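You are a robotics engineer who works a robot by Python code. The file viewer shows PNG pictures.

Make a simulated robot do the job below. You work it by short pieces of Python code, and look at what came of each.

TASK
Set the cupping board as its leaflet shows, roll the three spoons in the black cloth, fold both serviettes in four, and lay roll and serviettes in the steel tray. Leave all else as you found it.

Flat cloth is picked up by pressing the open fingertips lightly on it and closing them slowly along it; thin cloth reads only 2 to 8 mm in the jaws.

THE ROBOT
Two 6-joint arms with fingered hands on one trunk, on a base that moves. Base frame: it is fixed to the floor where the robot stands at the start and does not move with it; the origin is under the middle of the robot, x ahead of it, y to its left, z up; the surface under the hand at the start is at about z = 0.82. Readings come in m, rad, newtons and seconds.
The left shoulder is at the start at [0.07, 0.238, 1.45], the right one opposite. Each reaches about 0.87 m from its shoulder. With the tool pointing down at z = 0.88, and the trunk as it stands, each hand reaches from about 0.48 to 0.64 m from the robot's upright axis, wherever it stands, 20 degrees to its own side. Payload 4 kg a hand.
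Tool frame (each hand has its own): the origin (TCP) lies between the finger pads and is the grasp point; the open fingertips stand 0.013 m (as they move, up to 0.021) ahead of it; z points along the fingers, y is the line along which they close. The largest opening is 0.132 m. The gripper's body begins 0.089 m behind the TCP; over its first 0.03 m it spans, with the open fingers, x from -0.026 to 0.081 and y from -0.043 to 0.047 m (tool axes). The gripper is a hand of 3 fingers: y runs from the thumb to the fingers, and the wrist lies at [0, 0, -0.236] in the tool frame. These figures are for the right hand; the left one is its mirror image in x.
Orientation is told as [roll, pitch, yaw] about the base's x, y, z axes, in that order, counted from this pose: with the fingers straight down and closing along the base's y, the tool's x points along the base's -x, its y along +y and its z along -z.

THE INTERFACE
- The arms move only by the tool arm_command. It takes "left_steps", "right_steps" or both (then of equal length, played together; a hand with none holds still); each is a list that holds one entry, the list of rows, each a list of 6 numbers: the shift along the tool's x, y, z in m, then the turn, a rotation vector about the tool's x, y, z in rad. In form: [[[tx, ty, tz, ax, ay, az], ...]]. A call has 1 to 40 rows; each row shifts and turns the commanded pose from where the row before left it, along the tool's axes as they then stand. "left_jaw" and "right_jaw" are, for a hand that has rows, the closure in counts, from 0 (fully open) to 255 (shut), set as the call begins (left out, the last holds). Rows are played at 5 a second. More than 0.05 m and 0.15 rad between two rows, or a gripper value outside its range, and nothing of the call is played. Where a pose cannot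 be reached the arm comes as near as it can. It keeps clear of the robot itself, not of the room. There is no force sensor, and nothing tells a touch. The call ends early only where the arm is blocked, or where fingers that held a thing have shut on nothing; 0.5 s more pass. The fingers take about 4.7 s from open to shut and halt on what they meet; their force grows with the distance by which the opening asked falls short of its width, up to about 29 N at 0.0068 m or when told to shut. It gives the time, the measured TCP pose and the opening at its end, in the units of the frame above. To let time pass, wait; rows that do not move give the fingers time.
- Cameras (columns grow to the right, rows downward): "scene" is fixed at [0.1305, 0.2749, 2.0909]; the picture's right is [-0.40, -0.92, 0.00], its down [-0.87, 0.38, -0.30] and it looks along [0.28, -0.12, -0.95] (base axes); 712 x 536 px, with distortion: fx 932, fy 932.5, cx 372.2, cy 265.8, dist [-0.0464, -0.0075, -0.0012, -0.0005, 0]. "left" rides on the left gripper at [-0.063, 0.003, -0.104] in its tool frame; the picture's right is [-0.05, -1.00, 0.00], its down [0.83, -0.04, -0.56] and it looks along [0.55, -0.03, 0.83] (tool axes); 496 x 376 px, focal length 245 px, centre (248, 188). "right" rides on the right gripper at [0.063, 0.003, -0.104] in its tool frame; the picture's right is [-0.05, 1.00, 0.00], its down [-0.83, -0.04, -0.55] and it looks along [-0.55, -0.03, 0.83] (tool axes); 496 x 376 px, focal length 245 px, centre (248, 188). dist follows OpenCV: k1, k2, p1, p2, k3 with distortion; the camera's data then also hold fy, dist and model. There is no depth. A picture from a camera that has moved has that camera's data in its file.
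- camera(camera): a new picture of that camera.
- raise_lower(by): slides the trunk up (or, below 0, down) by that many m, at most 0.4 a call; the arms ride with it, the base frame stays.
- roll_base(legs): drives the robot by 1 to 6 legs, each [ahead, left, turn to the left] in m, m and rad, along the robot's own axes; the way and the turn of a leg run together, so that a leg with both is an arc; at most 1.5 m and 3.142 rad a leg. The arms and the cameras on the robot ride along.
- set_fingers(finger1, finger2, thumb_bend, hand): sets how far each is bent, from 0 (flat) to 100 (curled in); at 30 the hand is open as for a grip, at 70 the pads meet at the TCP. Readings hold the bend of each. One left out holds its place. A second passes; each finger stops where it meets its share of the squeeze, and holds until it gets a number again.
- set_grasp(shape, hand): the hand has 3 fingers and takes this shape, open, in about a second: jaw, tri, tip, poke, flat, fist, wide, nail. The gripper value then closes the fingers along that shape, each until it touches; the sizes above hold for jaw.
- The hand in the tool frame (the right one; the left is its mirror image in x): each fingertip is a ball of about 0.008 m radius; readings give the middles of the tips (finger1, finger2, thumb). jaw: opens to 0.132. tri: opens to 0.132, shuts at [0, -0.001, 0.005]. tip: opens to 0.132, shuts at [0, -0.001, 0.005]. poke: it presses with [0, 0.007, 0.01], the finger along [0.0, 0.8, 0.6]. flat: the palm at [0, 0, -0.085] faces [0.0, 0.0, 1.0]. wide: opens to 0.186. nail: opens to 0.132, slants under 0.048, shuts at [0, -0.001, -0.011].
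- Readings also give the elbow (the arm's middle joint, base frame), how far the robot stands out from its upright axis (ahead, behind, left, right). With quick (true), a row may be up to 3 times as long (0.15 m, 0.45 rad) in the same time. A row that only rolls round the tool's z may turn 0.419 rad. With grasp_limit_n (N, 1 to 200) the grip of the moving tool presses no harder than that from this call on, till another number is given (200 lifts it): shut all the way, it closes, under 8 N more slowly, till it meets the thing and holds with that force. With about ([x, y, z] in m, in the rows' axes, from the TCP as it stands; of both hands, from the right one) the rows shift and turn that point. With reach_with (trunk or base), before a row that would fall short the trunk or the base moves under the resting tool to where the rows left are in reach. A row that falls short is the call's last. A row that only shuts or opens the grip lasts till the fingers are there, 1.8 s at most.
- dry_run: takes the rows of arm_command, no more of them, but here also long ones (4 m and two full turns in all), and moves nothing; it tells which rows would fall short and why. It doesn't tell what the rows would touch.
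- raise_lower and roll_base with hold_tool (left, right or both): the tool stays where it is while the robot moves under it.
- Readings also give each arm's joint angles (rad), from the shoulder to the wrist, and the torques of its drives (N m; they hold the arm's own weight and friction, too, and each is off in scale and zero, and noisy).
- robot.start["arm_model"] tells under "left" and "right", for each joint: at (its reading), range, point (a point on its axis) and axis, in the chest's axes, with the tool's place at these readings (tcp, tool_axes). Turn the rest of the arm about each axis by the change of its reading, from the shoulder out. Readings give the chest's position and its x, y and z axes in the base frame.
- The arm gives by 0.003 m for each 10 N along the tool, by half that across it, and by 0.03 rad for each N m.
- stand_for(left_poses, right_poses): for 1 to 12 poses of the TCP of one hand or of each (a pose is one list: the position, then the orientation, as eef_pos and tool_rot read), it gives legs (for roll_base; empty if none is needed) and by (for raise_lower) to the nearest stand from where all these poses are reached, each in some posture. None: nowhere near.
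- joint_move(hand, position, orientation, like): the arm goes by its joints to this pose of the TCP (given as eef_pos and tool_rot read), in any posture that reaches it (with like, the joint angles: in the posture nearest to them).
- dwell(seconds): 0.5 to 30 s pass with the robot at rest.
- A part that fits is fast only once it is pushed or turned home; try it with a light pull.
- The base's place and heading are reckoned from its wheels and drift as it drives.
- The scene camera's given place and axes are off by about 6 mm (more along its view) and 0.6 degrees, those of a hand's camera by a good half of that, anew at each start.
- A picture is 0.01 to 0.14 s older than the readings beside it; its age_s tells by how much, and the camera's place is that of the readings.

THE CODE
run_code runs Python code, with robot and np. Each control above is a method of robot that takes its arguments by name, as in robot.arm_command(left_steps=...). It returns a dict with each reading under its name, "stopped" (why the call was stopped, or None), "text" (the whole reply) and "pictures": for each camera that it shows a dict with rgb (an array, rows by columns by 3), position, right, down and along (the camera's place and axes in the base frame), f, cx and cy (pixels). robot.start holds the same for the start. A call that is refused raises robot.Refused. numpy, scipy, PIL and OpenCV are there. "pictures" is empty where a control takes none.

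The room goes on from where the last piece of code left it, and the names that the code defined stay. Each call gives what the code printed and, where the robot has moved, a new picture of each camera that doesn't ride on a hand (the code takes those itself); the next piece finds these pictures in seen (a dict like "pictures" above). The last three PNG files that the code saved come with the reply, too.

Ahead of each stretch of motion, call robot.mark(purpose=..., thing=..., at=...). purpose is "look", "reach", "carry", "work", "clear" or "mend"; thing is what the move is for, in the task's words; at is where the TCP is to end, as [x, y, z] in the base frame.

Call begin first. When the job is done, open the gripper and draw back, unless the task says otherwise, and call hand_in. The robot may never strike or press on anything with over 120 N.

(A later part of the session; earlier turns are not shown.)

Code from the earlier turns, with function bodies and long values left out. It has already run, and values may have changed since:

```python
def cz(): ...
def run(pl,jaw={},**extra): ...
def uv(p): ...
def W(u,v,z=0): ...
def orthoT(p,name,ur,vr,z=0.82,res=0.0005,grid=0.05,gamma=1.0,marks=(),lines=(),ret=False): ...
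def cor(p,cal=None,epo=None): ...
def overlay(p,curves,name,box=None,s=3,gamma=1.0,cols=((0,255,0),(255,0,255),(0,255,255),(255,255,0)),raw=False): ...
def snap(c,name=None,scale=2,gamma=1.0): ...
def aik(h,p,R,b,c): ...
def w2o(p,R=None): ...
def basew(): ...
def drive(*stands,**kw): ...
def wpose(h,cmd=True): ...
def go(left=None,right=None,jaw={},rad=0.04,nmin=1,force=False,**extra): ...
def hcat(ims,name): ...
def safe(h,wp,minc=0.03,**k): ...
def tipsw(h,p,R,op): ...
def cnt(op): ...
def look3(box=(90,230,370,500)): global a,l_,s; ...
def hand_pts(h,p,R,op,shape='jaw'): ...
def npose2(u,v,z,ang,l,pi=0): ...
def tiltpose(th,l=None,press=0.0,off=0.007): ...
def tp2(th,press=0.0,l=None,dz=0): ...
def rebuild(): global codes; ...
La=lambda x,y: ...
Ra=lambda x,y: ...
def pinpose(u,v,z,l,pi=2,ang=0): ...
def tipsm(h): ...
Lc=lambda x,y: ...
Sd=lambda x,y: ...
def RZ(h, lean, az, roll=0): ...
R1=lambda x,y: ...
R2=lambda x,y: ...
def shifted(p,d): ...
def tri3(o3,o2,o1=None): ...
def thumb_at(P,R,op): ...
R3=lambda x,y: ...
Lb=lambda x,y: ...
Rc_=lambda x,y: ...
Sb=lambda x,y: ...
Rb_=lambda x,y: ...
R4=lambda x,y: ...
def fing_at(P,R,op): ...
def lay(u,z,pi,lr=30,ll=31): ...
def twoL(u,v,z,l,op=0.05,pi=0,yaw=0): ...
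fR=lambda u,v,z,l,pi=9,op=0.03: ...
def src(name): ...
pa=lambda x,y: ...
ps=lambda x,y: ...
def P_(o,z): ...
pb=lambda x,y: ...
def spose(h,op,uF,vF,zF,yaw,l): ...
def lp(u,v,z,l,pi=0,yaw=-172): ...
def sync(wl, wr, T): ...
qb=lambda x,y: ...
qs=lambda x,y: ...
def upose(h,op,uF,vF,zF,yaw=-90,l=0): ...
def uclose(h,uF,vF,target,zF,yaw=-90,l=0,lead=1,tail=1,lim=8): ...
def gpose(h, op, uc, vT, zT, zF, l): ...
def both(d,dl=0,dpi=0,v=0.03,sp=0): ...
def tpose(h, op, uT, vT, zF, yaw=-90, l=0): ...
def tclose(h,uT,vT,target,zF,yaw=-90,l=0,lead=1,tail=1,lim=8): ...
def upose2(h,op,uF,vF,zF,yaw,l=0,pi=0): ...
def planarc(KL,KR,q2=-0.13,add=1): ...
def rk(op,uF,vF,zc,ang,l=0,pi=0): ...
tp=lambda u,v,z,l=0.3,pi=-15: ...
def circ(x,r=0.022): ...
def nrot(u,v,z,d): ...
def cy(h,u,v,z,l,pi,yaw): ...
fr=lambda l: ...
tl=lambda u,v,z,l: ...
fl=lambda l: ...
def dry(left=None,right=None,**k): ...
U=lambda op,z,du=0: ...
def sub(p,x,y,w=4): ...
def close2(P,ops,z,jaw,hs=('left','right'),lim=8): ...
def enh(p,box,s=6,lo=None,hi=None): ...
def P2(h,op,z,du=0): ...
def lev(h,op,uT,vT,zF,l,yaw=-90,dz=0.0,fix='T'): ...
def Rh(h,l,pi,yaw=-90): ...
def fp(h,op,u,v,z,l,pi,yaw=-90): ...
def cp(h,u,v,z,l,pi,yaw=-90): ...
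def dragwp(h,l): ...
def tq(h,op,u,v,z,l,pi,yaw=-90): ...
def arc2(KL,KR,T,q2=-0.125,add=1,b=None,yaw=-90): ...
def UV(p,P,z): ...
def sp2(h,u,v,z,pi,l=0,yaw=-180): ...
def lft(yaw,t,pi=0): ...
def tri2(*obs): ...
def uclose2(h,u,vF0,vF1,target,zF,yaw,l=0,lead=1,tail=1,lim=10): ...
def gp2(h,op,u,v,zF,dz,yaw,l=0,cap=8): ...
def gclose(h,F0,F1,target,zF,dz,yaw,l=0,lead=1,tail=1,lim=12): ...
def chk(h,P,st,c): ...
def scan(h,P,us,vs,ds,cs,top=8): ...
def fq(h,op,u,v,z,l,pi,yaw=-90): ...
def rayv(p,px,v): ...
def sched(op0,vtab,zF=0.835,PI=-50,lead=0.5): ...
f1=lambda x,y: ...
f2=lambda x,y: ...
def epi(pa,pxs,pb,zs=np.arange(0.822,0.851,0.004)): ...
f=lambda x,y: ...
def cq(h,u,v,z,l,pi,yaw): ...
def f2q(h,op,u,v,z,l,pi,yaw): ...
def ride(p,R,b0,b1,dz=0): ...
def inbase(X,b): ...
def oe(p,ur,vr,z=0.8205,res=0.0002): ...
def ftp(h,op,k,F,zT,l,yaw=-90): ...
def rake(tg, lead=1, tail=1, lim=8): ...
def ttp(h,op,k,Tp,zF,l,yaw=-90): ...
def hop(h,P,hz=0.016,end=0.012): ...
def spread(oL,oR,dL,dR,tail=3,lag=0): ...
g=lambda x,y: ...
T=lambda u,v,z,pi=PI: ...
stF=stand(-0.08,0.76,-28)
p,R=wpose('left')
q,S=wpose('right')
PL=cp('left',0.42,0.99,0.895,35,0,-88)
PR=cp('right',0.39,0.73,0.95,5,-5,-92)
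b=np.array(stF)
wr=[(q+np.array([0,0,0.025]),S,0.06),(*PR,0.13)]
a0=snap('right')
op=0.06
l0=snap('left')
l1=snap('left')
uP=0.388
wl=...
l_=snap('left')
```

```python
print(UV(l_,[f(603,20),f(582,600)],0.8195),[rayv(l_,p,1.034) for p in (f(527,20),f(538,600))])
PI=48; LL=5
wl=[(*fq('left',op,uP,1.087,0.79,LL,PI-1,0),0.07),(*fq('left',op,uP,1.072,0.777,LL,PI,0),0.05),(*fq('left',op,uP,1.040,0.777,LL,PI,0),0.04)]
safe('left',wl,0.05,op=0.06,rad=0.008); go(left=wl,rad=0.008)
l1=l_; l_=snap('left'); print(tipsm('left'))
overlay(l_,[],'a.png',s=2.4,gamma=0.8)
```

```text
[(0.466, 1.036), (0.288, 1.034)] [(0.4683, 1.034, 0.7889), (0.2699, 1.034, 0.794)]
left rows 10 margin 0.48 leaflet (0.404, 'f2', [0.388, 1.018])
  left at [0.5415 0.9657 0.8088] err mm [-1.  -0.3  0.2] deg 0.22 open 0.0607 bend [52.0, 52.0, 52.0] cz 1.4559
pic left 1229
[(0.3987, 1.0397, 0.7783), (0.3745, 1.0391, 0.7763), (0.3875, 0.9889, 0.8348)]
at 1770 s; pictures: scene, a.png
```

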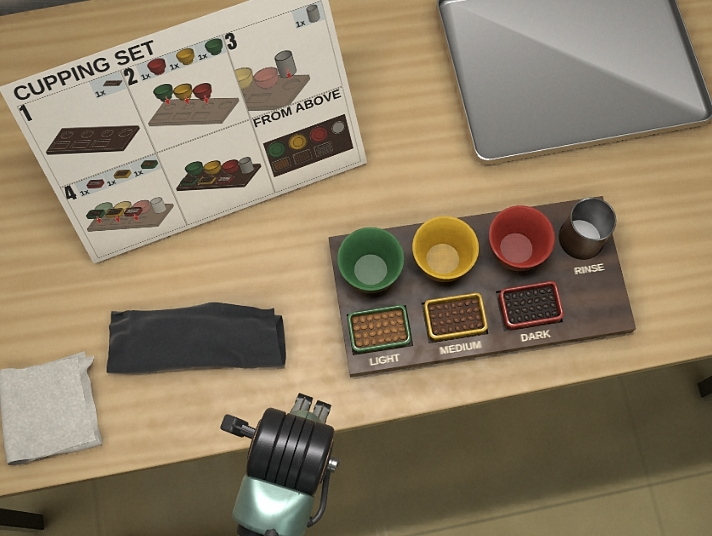

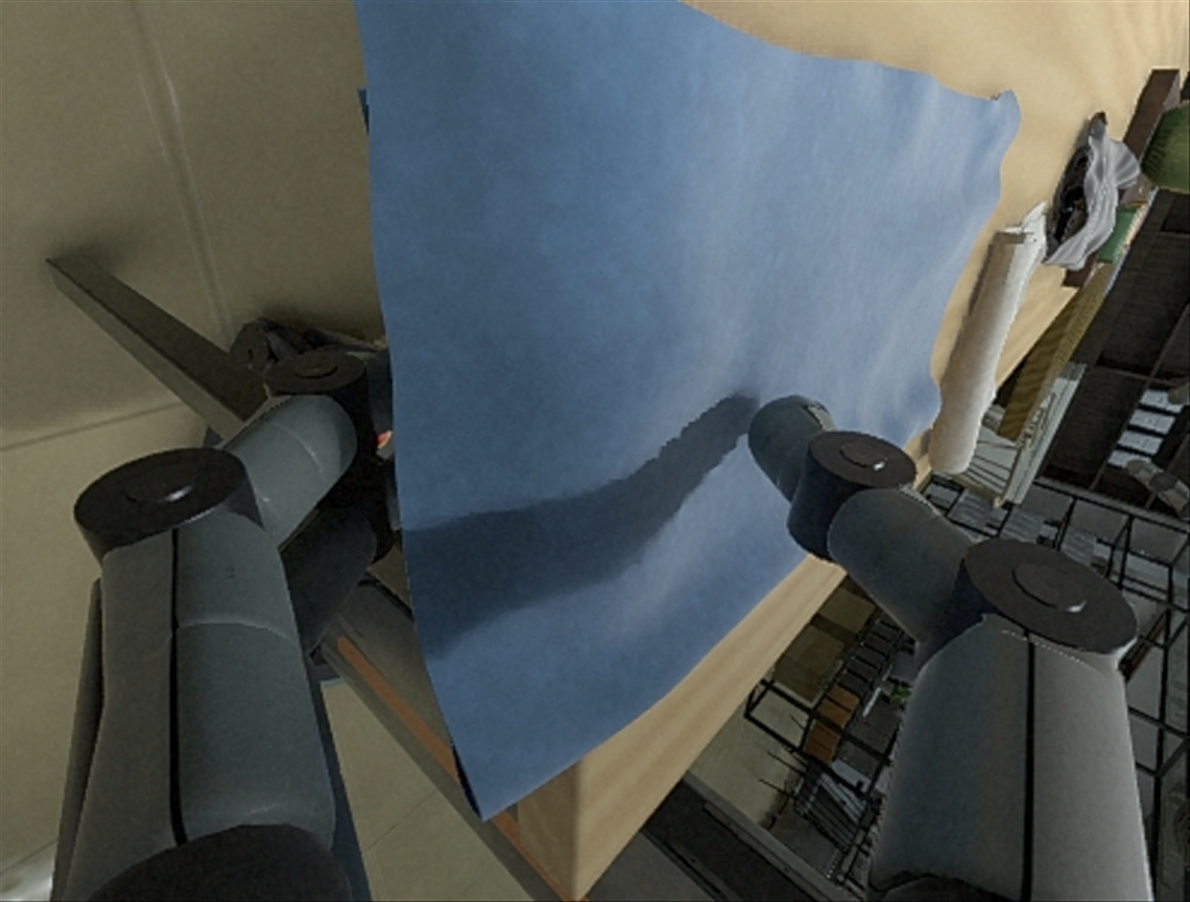

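```python
print(tri2((l1,f(473,113)),(l_,f(359,90))),tri2((l1,f(519,537)),(l_,f(483,818))))
sch=[]; k=1
while True:
    o=max(0,0.060-0.0056*(k+0.5)); z=0.8352-(o+0.017)*np.sin(np.radians(PI))
    sch.append((o,0.001+float(np.interp(z,[0.778,0.786,0.797,0.81,0.822],[1.039,1.0445,1.048,1.050,1.048])),z)); k+=1
    if o==0: break
robot.mark(purpose='work',thing='blue serviette (second fold)',at=[float(x) for x in w2o(W(uP,0.845,0.85))])
run({'left':[w2o(*fq('left',o,uP,v,z,LL,PI,0)) for o,v,z in sch[:7]]},{'left':cnt(0.022)},grasp_limit_n=12)
l2=snap('left'); print(tipsm('left'))
run({'left':[w2o(*fq('left',o,uP,v+0.001,z,LL,PI,0)) for o,v,z in [(0.008,1.0485,0.817),(0.003,1.048,0.821),(0,1.047,0.824),(0,1.047,0.824),(0,1.047,0.824)]]},{'left':255},grasp_limit_n=12)
l1=snap('left'); print(tipsm('left'))
p,R=wpose('left'); c=p+0.004*R[:,2]; print(uv(c),c[2])
hcat([overlay(k,[],None,s=1.55,gamma=0.8) for k in (l2,l1)],'a.png')
orthoT(cor(l1),'s.png',(0.28,0.50),(0.78,1.10),z=0.823,res=0.0003,grid=0.02,gamma=0.9)
```

```text
((0.4463, 1.0628, 0.8048), [0.2, 0.2]) ((0.3381, 1.0681, 0.8263), [0.1, 0.1])
  left at [0.5457 0.99   0.8255] err mm [-0.4 -0.7  0.3] deg 0.27 open 0.022 bend [63.0, 64.0, 64.0] cz 1.4559
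pic left 1230
[(0.3999, 1.0525, 0.8089), (0.3759, 1.0498, 0.8077), (0.3874, 1.0263, 0.8381)]
  left at [0.5458 0.9933 0.8339] err mm [-0.7 -0.5  0.6] deg 0.27 open 0.0 bend [71.0, 71.0, 70.0] cz 1.4559
pic left 1231
[(0.4, 1.045, 0.8264), (0.3758, 1.0445, 0.8247), (0.3873, 1.0371, 0.8345)]
[0.3879 1.0434] 0.8306117429662047
at 1774 s; pictures: scene, a.png, s.png
```

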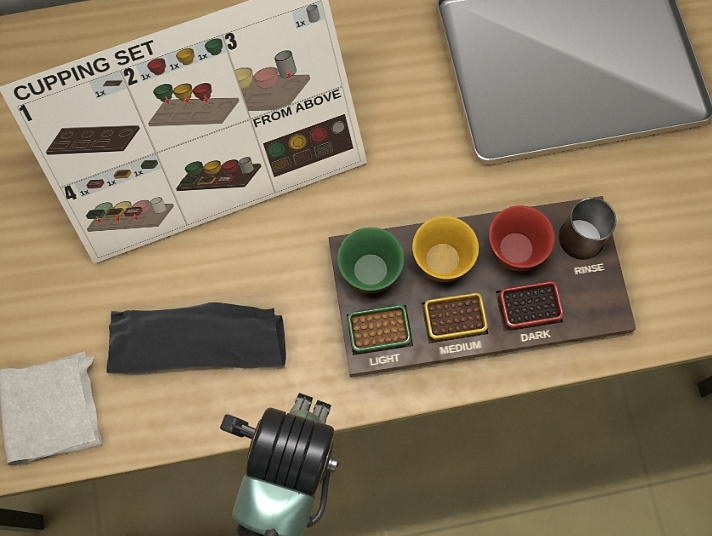

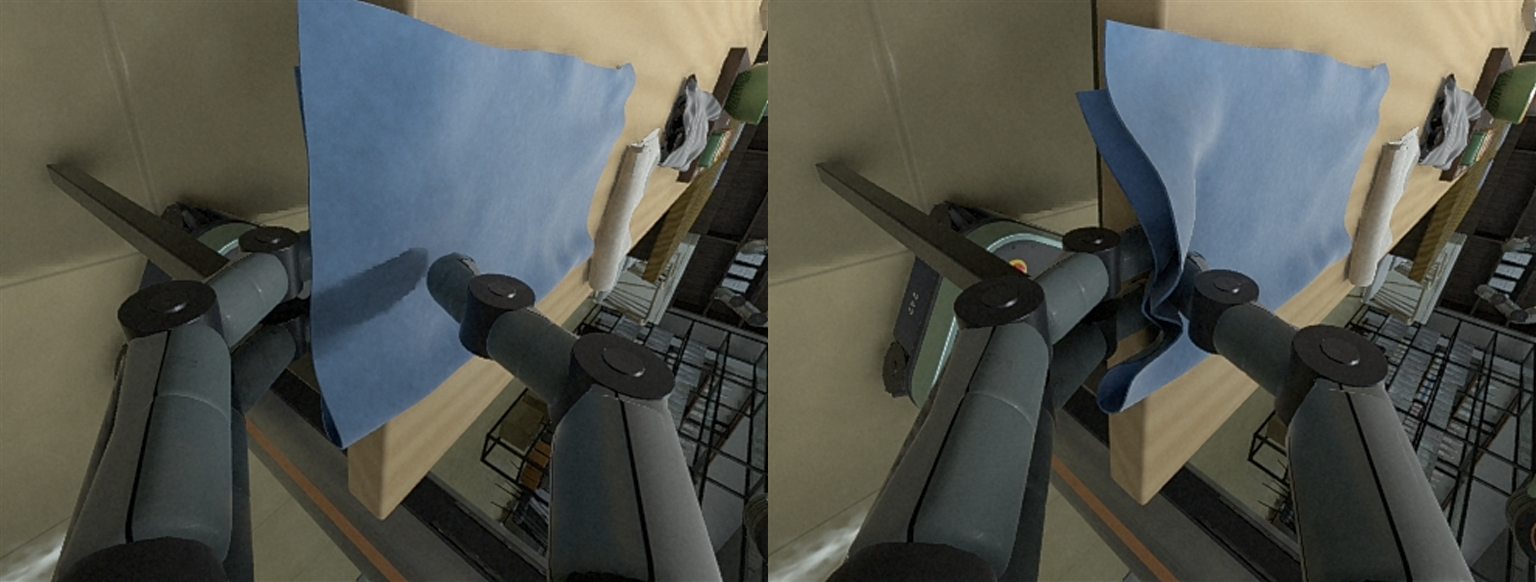

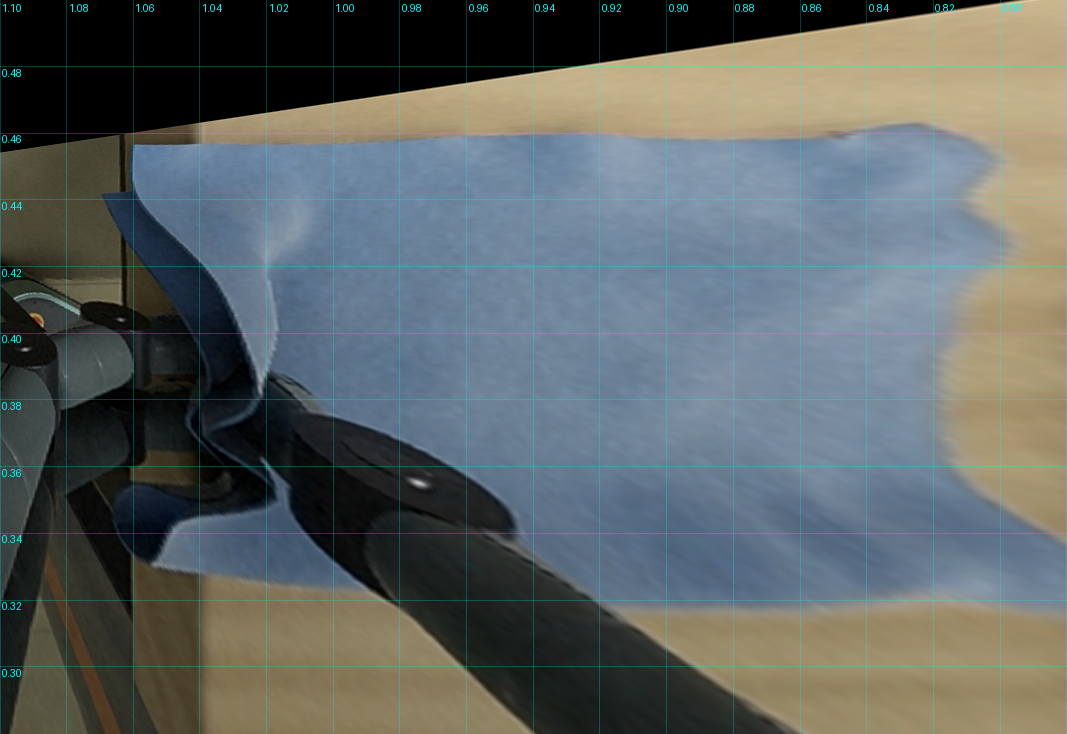

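```python
KK=[(uP,1.028,0.862,3,44,0),(uP,0.99,0.897,0,34,0),(uP,0.955,0.917,0,12,0),(uP,0.915,0.914,0,-15,0),(uP,0.887,0.898,0,-38,0)]
print(chk('left',[cq('left',*k) for k in KK+[(uP,0.862,0.877,0,-36,0),(uP,0.847,0.853,-2,-31,0)]],None,cz()))
wl=[(*cq('left',*k),0.06) for k in KK]
safe('left',wl,0.03,op=0,rad=0.02); go(left=wl,rad=0.02)
l2=snap('left'); print(tipsm('left'))
overlay(l2,[],'a.png',s=2.4,gamma=0.8)
orthoT(cor(l2),'s.png',(0.28,0.50),(0.74,1.06),z=0.823,res=0.0003,grid=0.02,gamma=0.9)
```

```text
[(0.84, 0.7), (0.98, 0.56), (0.87, 0.66), (0.24, 0.21), (-0.1, 0.2), (-0.13, 0.26), (-0.11, 0.31)]
left rows 19 margin 0.08 leaflet (0.232, 'cam', [0.388, 0.884])
  left at [0.5236 0.8329 0.9019] err mm [-0.2 -0.3  0.3] deg 0.18 open 0.0 bend [71.0, 71.0, 70.0] cz 1.4559
pic left 1232
[(0.3995, 0.8907, 0.8999), (0.3752, 0.8908, 0.9014), (0.3879, 0.882, 0.8939)]
at 1779 s; pictures: scene, a.png, s.png
```

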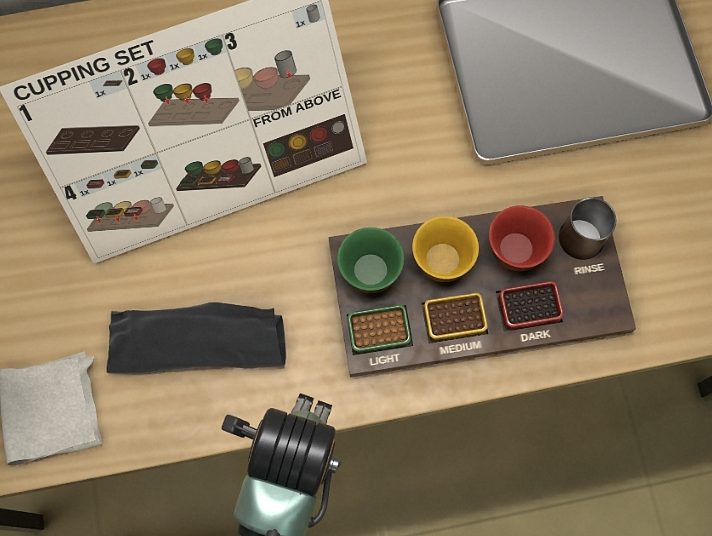

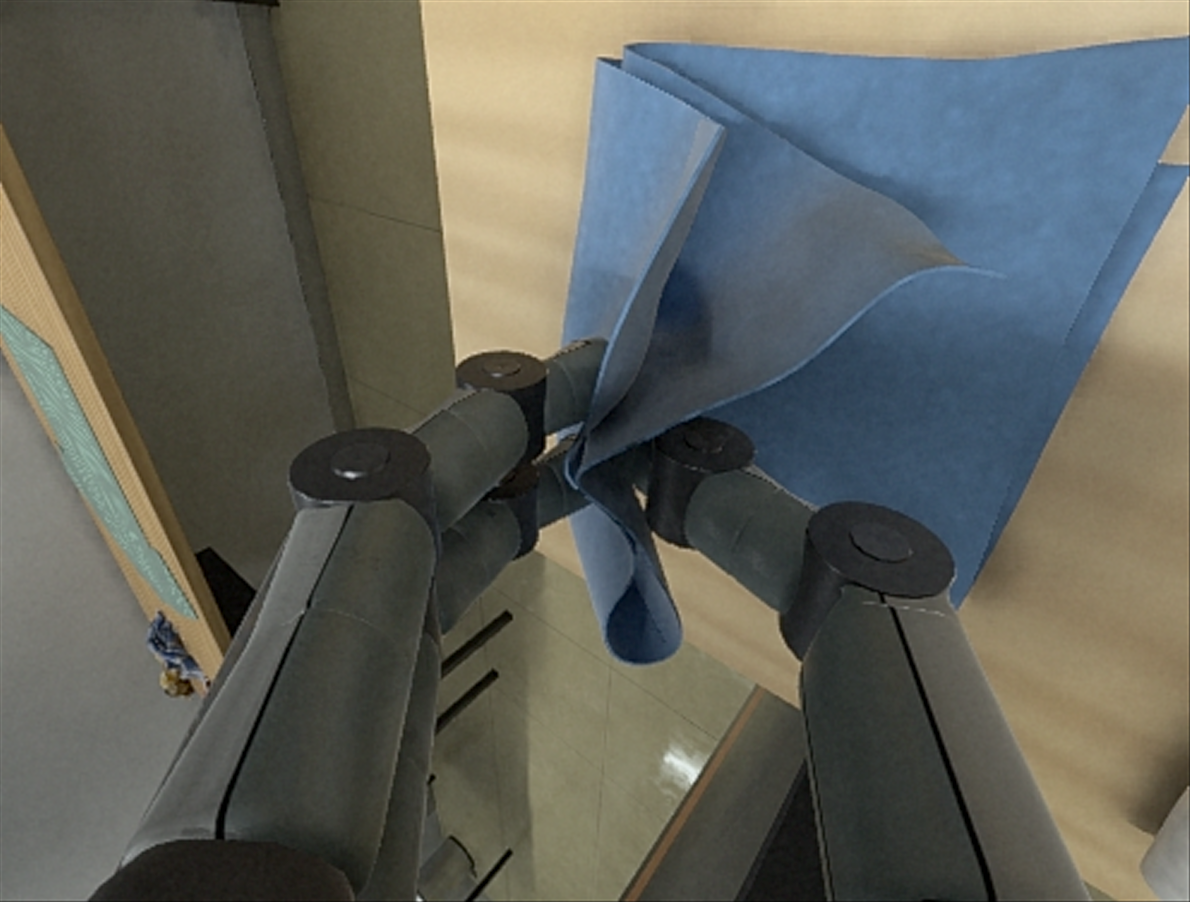

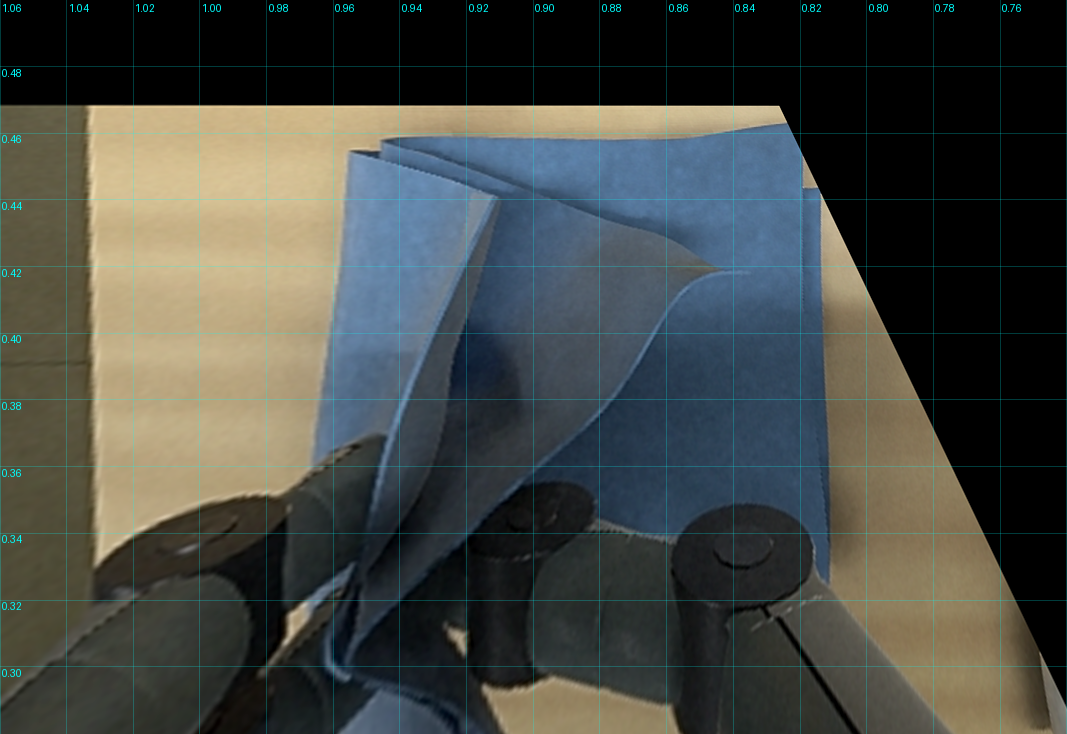

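```python
l1=l2
wl=[(*cq('left',uP,0.868,0.889,0,-38,0),0.04),(*cq('left',uP,0.853,0.874,0,-36,0),0.035)]
safe('left',wl,0.03,op=0,rad=0.02); go(left=wl,rad=0.02)
l2=snap('left'); print(tipsm('left'))
overlay(l2,[],'a.png',s=2.4,gamma=0.8)
orthoT(cor(l2),'s.png',(0.28,0.50),(0.74,1.06),z=0.823,res=0.0003,grid=0.02,gamma=0.9)
```

```text
left rows 6 margin 0.03 leaflet (0.203, 'cam', [0.388, 0.85])
  left at [0.5183 0.7991 0.8783] err mm [-0.6 -0.6  0.6] deg 0.25 open 0.0 bend [71.0, 71.0, 70.0] cz 1.4559
pic left 1233
[(0.399, 0.8565, 0.8761), (0.3747, 0.8565, 0.8776), (0.3874, 0.8476, 0.8704)]
at 1781 s; pictures: scene, a.png, s.png
```

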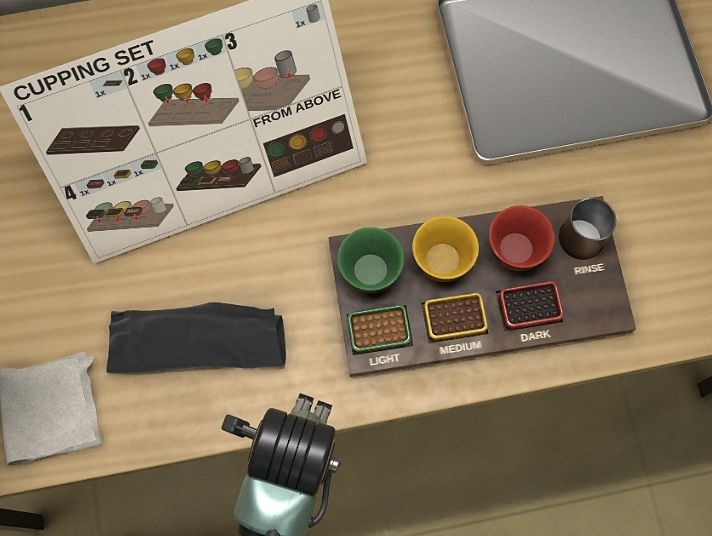

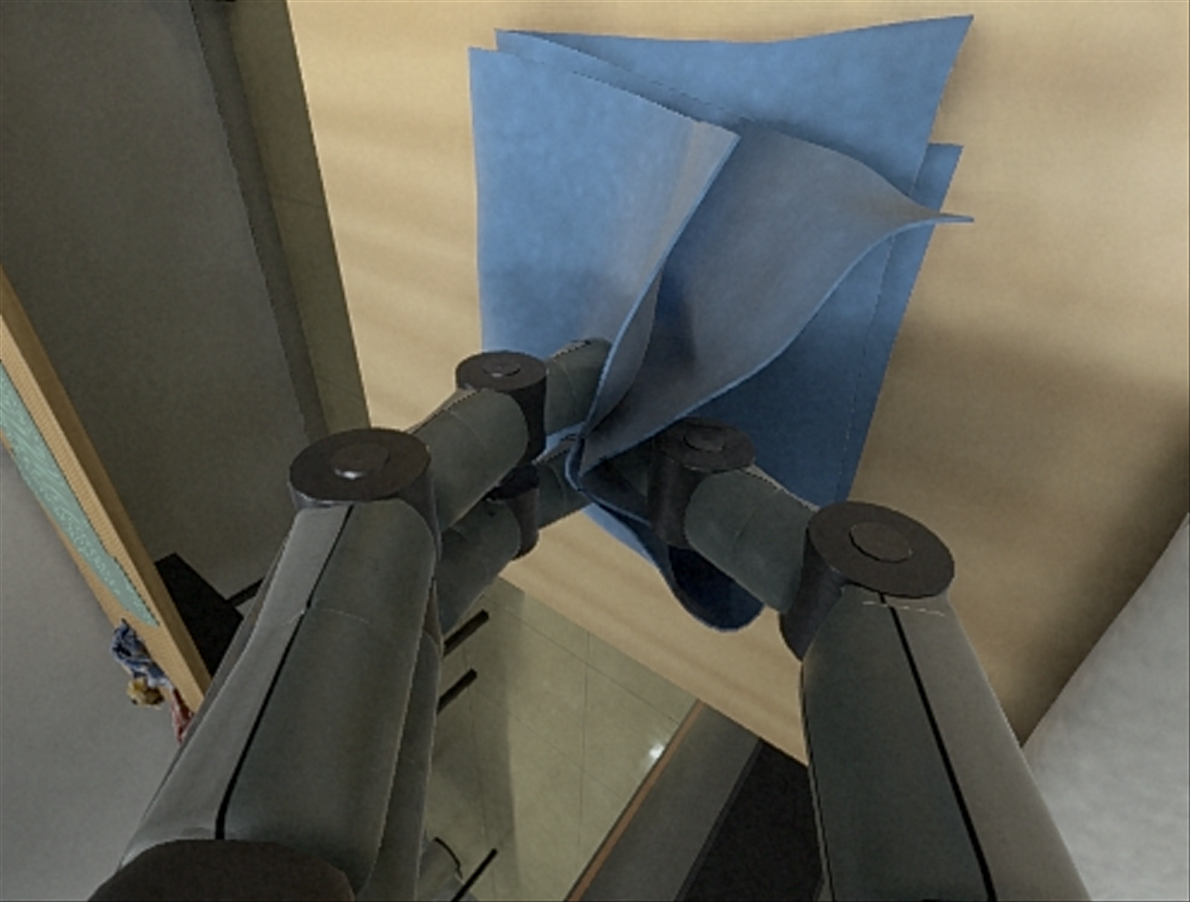

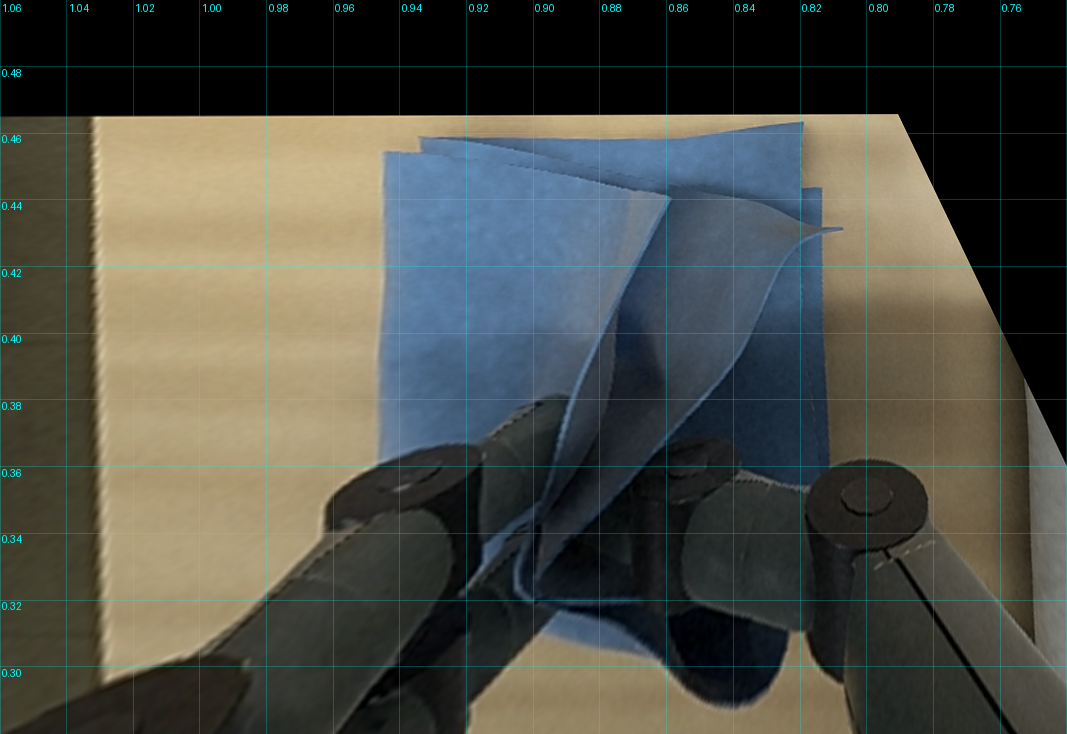

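```python
wl=[(*cq('left',uP,0.846,0.853,-2,-31,0),0.035)]
print(hand_pts('left',*wl[0][:2],0.0)[:,2].min().round(4))
go(left=wl,rad=0.02)
l0=snap('left')
robot.mark(purpose='clear',thing='blue serviette',at=[float(x) for x in w2o(W(uP,0.785,0.85))])
go(left=[(*cq('left',uP,0.843,0.851,-2,-28,0),0.006)],jaw={'left':cnt(0.018)},nmin=4)
l1=snap('left'); print(tipsm('left'))
KK=[(uP,0.815,0.847,-3,-20,0),(uP+0.003,0.783,0.848,-5,-12,0)]
print(chk('left',[cq('left',*k) for k in KK],None,cz()))
wl=[(*cq('left',*k),0.035) for k in KK]
safe('left',wl,0.03,op=0.02,rad=0.02); go(left=wl,rad=0.02)
l2=snap('left'); print(tipsm('left'))
hcat([overlay(k,[],None,s=1.05,gamma=0.8) for k in (l0,l1,l2)],'a.png')
orthoT(cor(l2),'s.png',(0.28,0.50),(0.72,1.04),z=0.826,res=0.0003,grid=0.02,gamma=0.9)
```

```text
0.8485
  left at [0.518  0.7921 0.858 ] err mm [-0.1 -1.   1.1] deg 0.39 open 0.0 bend [71.0, 71.0, 70.0] cz 1.4559
pic left 1234
  left at [0.5176 0.7902 0.8559] err mm [-0.1 -0.1  0.8] deg 0.19 open 0.0202 bend [65.0, 65.0, 64.0] cz 1.4559
pic left 1235
[(0.3999, 0.8584, 0.8601), (0.3765, 0.8573, 0.86), (0.388, 0.8264, 0.843)]
[(-0.09, 0.35), (-0.07, 0.36)]
left rows 9 margin 0.08 leaflet (0.173, 'cam', [0.391, 0.782])
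  left at [0.5126 0.7314 0.8531] err mm [ 0.1 -0.3  0.6] deg 0.21 open 0.02 bend [65.0, 65.0, 64.0] cz 1.4559
pic left 1236
[(0.4031, 0.8001, 0.8516), (0.3798, 0.7988, 0.8531), (0.3912, 0.7645, 0.8447)]
at 1787 s; pictures: scene, a.png, s.png
```

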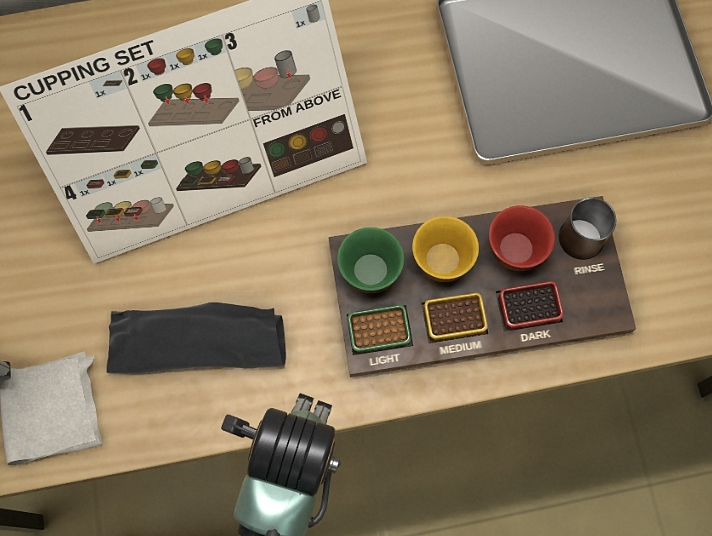

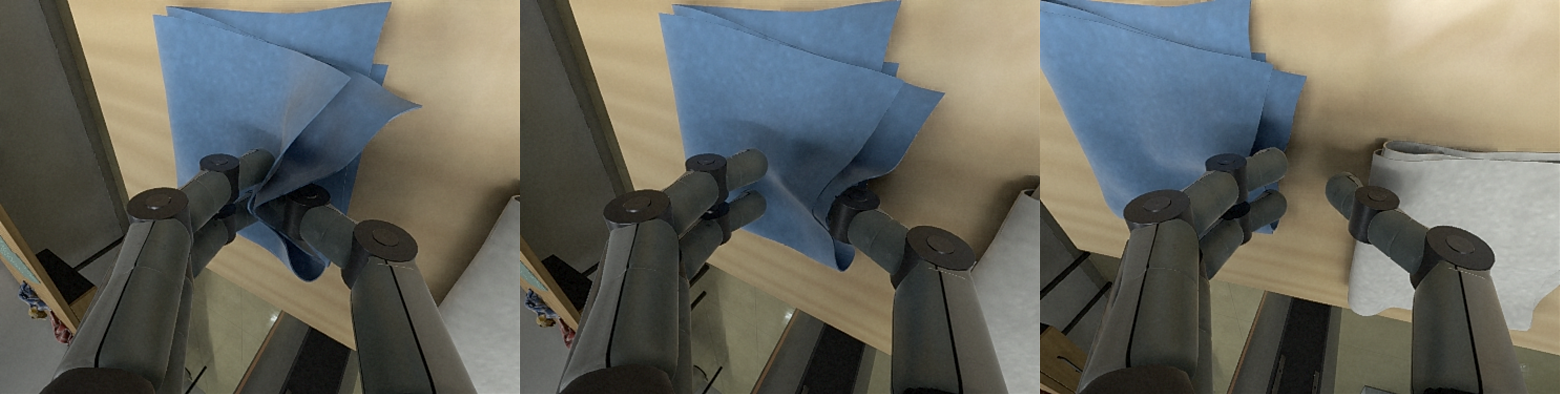

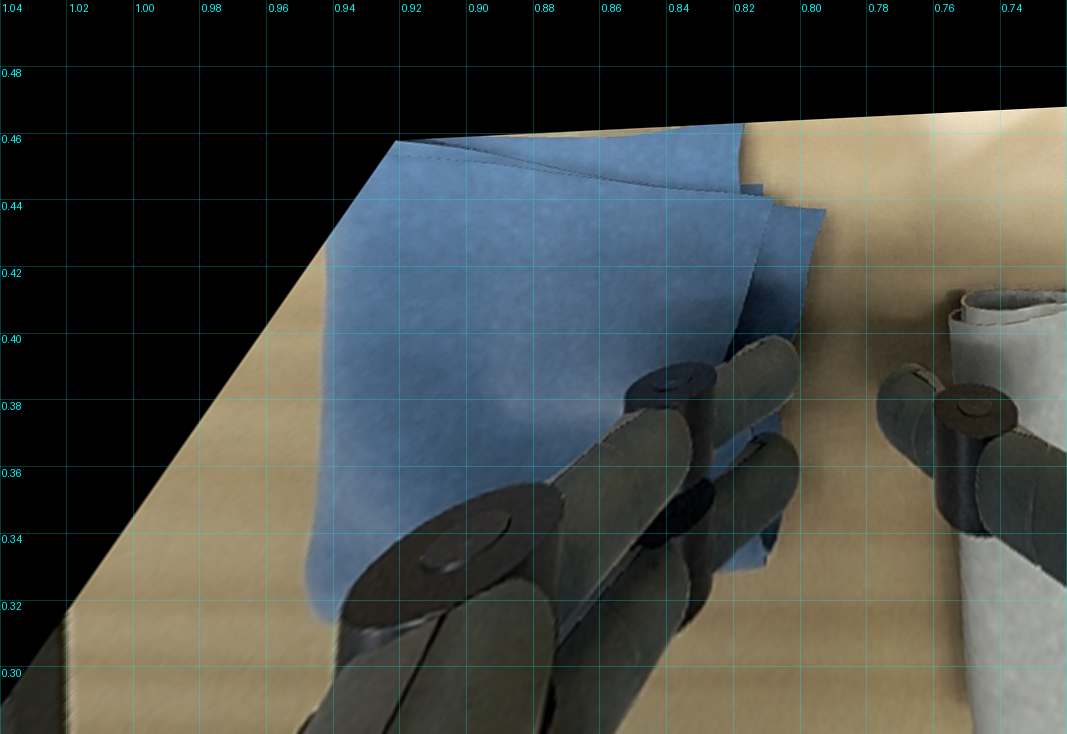

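```python
op=0.06
wl=[(*cq('left',0.397,0.785,0.875,-3,-5,0),0.06),(*fq('left',op,0.425,0.83,0.89,-8,12,0),0.08)]
safe('left',wl,0.03,op=op,rad=0.015); go(left=wl,rad=0.015,jaw={'left':cnt(op)})
l_=snap('left'); print(tipsm('left'),uv(cor(l_)['position']))
overlay(l_,[],'a.png',s=2.4,gamma=0.8)
orthoT(cor(l_),'s.png',(0.26,0.50),(0.66,0.98),z=0.826,res=0.0003,grid=0.02,gamma=0.9)
```

```text
left rows 6 margin 0.12 leaflet (0.179, 'cam', [0.393, 0.783])
  left at [0.5478 0.7382 0.9034] err mm [-0.4 -0.3  0.7] deg 0.17 open 0.0598 bend [52.0, 52.0, 52.0] cz 1.4559
pic left 1237
[(0.4369, 0.8282, 0.8886), (0.4123, 0.8301, 0.8918), (0.4246, 0.7537, 0.9079)] [0.5048 0.8201]
at 1789 s; pictures: scene, a.png, s.png
```

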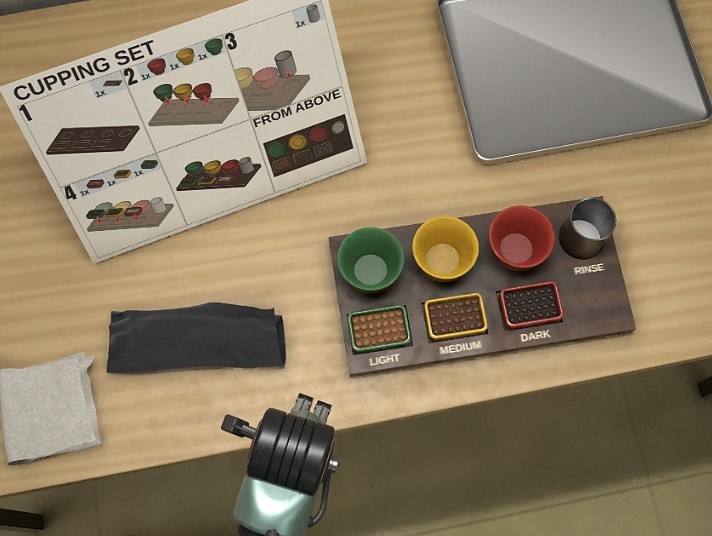

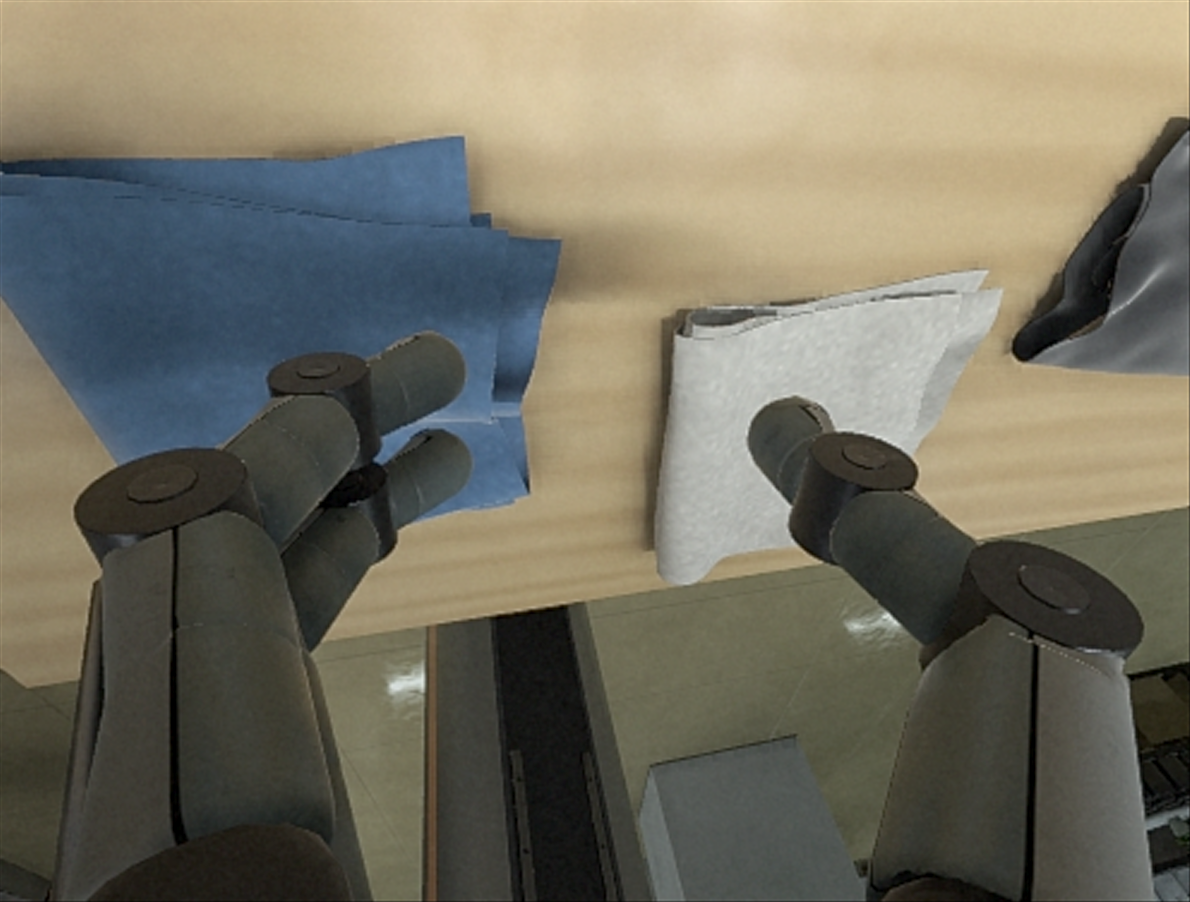

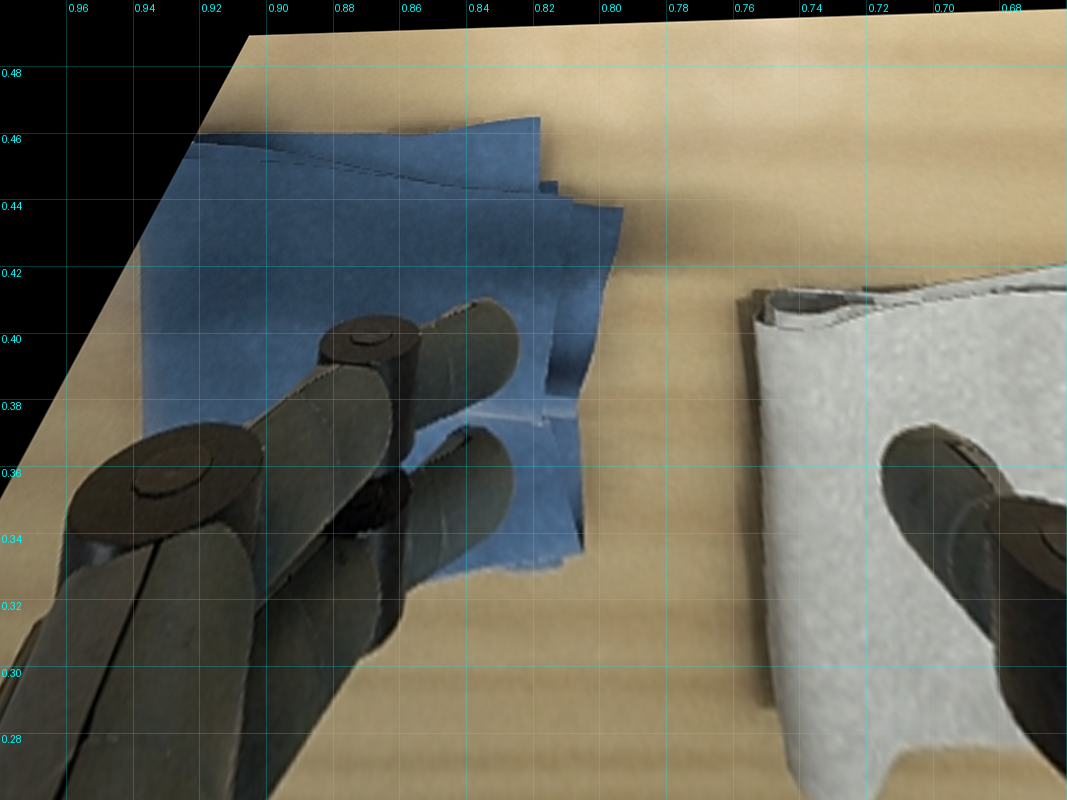

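```python
def fk_(h,op,k,u,v,z,l,pi,yaw):
    R=Rh(h,l,pi,yaw); T=tipsw(h,np.zeros(3),R,op); return W(u,v,z)-T[k],R
robot.mark(purpose='work',thing='blue serviette (even out the corners)',at=[float(x) for x in w2o(W(0.44,0.77,0.845))])
K=[(0.4305,0.7995,0.845),(0.4305,0.7995,0.8290),(0.450,0.8025,0.8290)]
P=[fk_('left',op,0,*k,-18,20,0) for k in K]; print(chk('left',P,None,cz()),[(uv(t).round(3).tolist(),round(float(t[2]),4)) for t in tipsw('left',*P[1],op)])
wl=[(*p,s_) for p,s_ in zip(P,(0.06,0.02,0.015))]
safe('left',wl,0.03,op=op,rad=0.002); go(left=wl[:2],rad=0.003); l0=snap('left'); go(left=wl[2:])
l1=snap('left'); print(tipsm('left'))
wl=[(*fk_('left',op,0,0.450,0.8025,0.85,-18,20,0),0.05),(*fq('left',op,0.42,0.872,0.885,-3,12,0),0.09)]
safe('left',wl,0.03,op=op,rad=0.008); go(left=wl,rad=0.008)
l_=snap('left')
hcat([overlay(k,[],None,s=1.05,gamma=0.8) for k in (l0,l1,l_)],'a.png')
orthoT(cor(l_),'s.png',(0.26,0.50),(0.66,0.98),z=0.826,res=0.0003,grid=0.02,gamma=0.9)
```

```text
[(0.23, 0.43), (0.22, 0.47), (0.23, 0.49)] [([0.431, 0.8], 0.829), ([0.408, 0.802], 0.836), ([0.419, 0.729], 0.8595)]
left rows 15 margin 0.38 leaflet (0.155, 'f2', [0.44, 0.77])
  left at [0.5383 0.7115 0.8506] err mm [-1.  -0.8  0.7] deg 0.11 open 0.0596 bend [52.0, 52.0, 52.0] cz 1.456
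pic left 1238
  left at [0.5579 0.7116 0.851 ] err mm [-1.1 -0.9  1.1] deg 0.26 open 0.0594 bend [52.0, 52.0, 52.0] cz 1.4559
pic left 1239
[(0.4493, 0.8004, 0.8299), (0.4256, 0.8041, 0.8368), (0.4377, 0.7299, 0.8611)]
left rows 7 margin 0.41 leaflet (0.157, 'f2', [0.44, 0.77])
  left at [0.5479 0.7808 0.8984] err mm [-0.9 -0.   0.6] deg 0.20 open 0.0603 bend [51.0, 52.0, 52.0] cz 1.4559
pic left 1240
at 1794 s; pictures: scene, a.png, s.png
```

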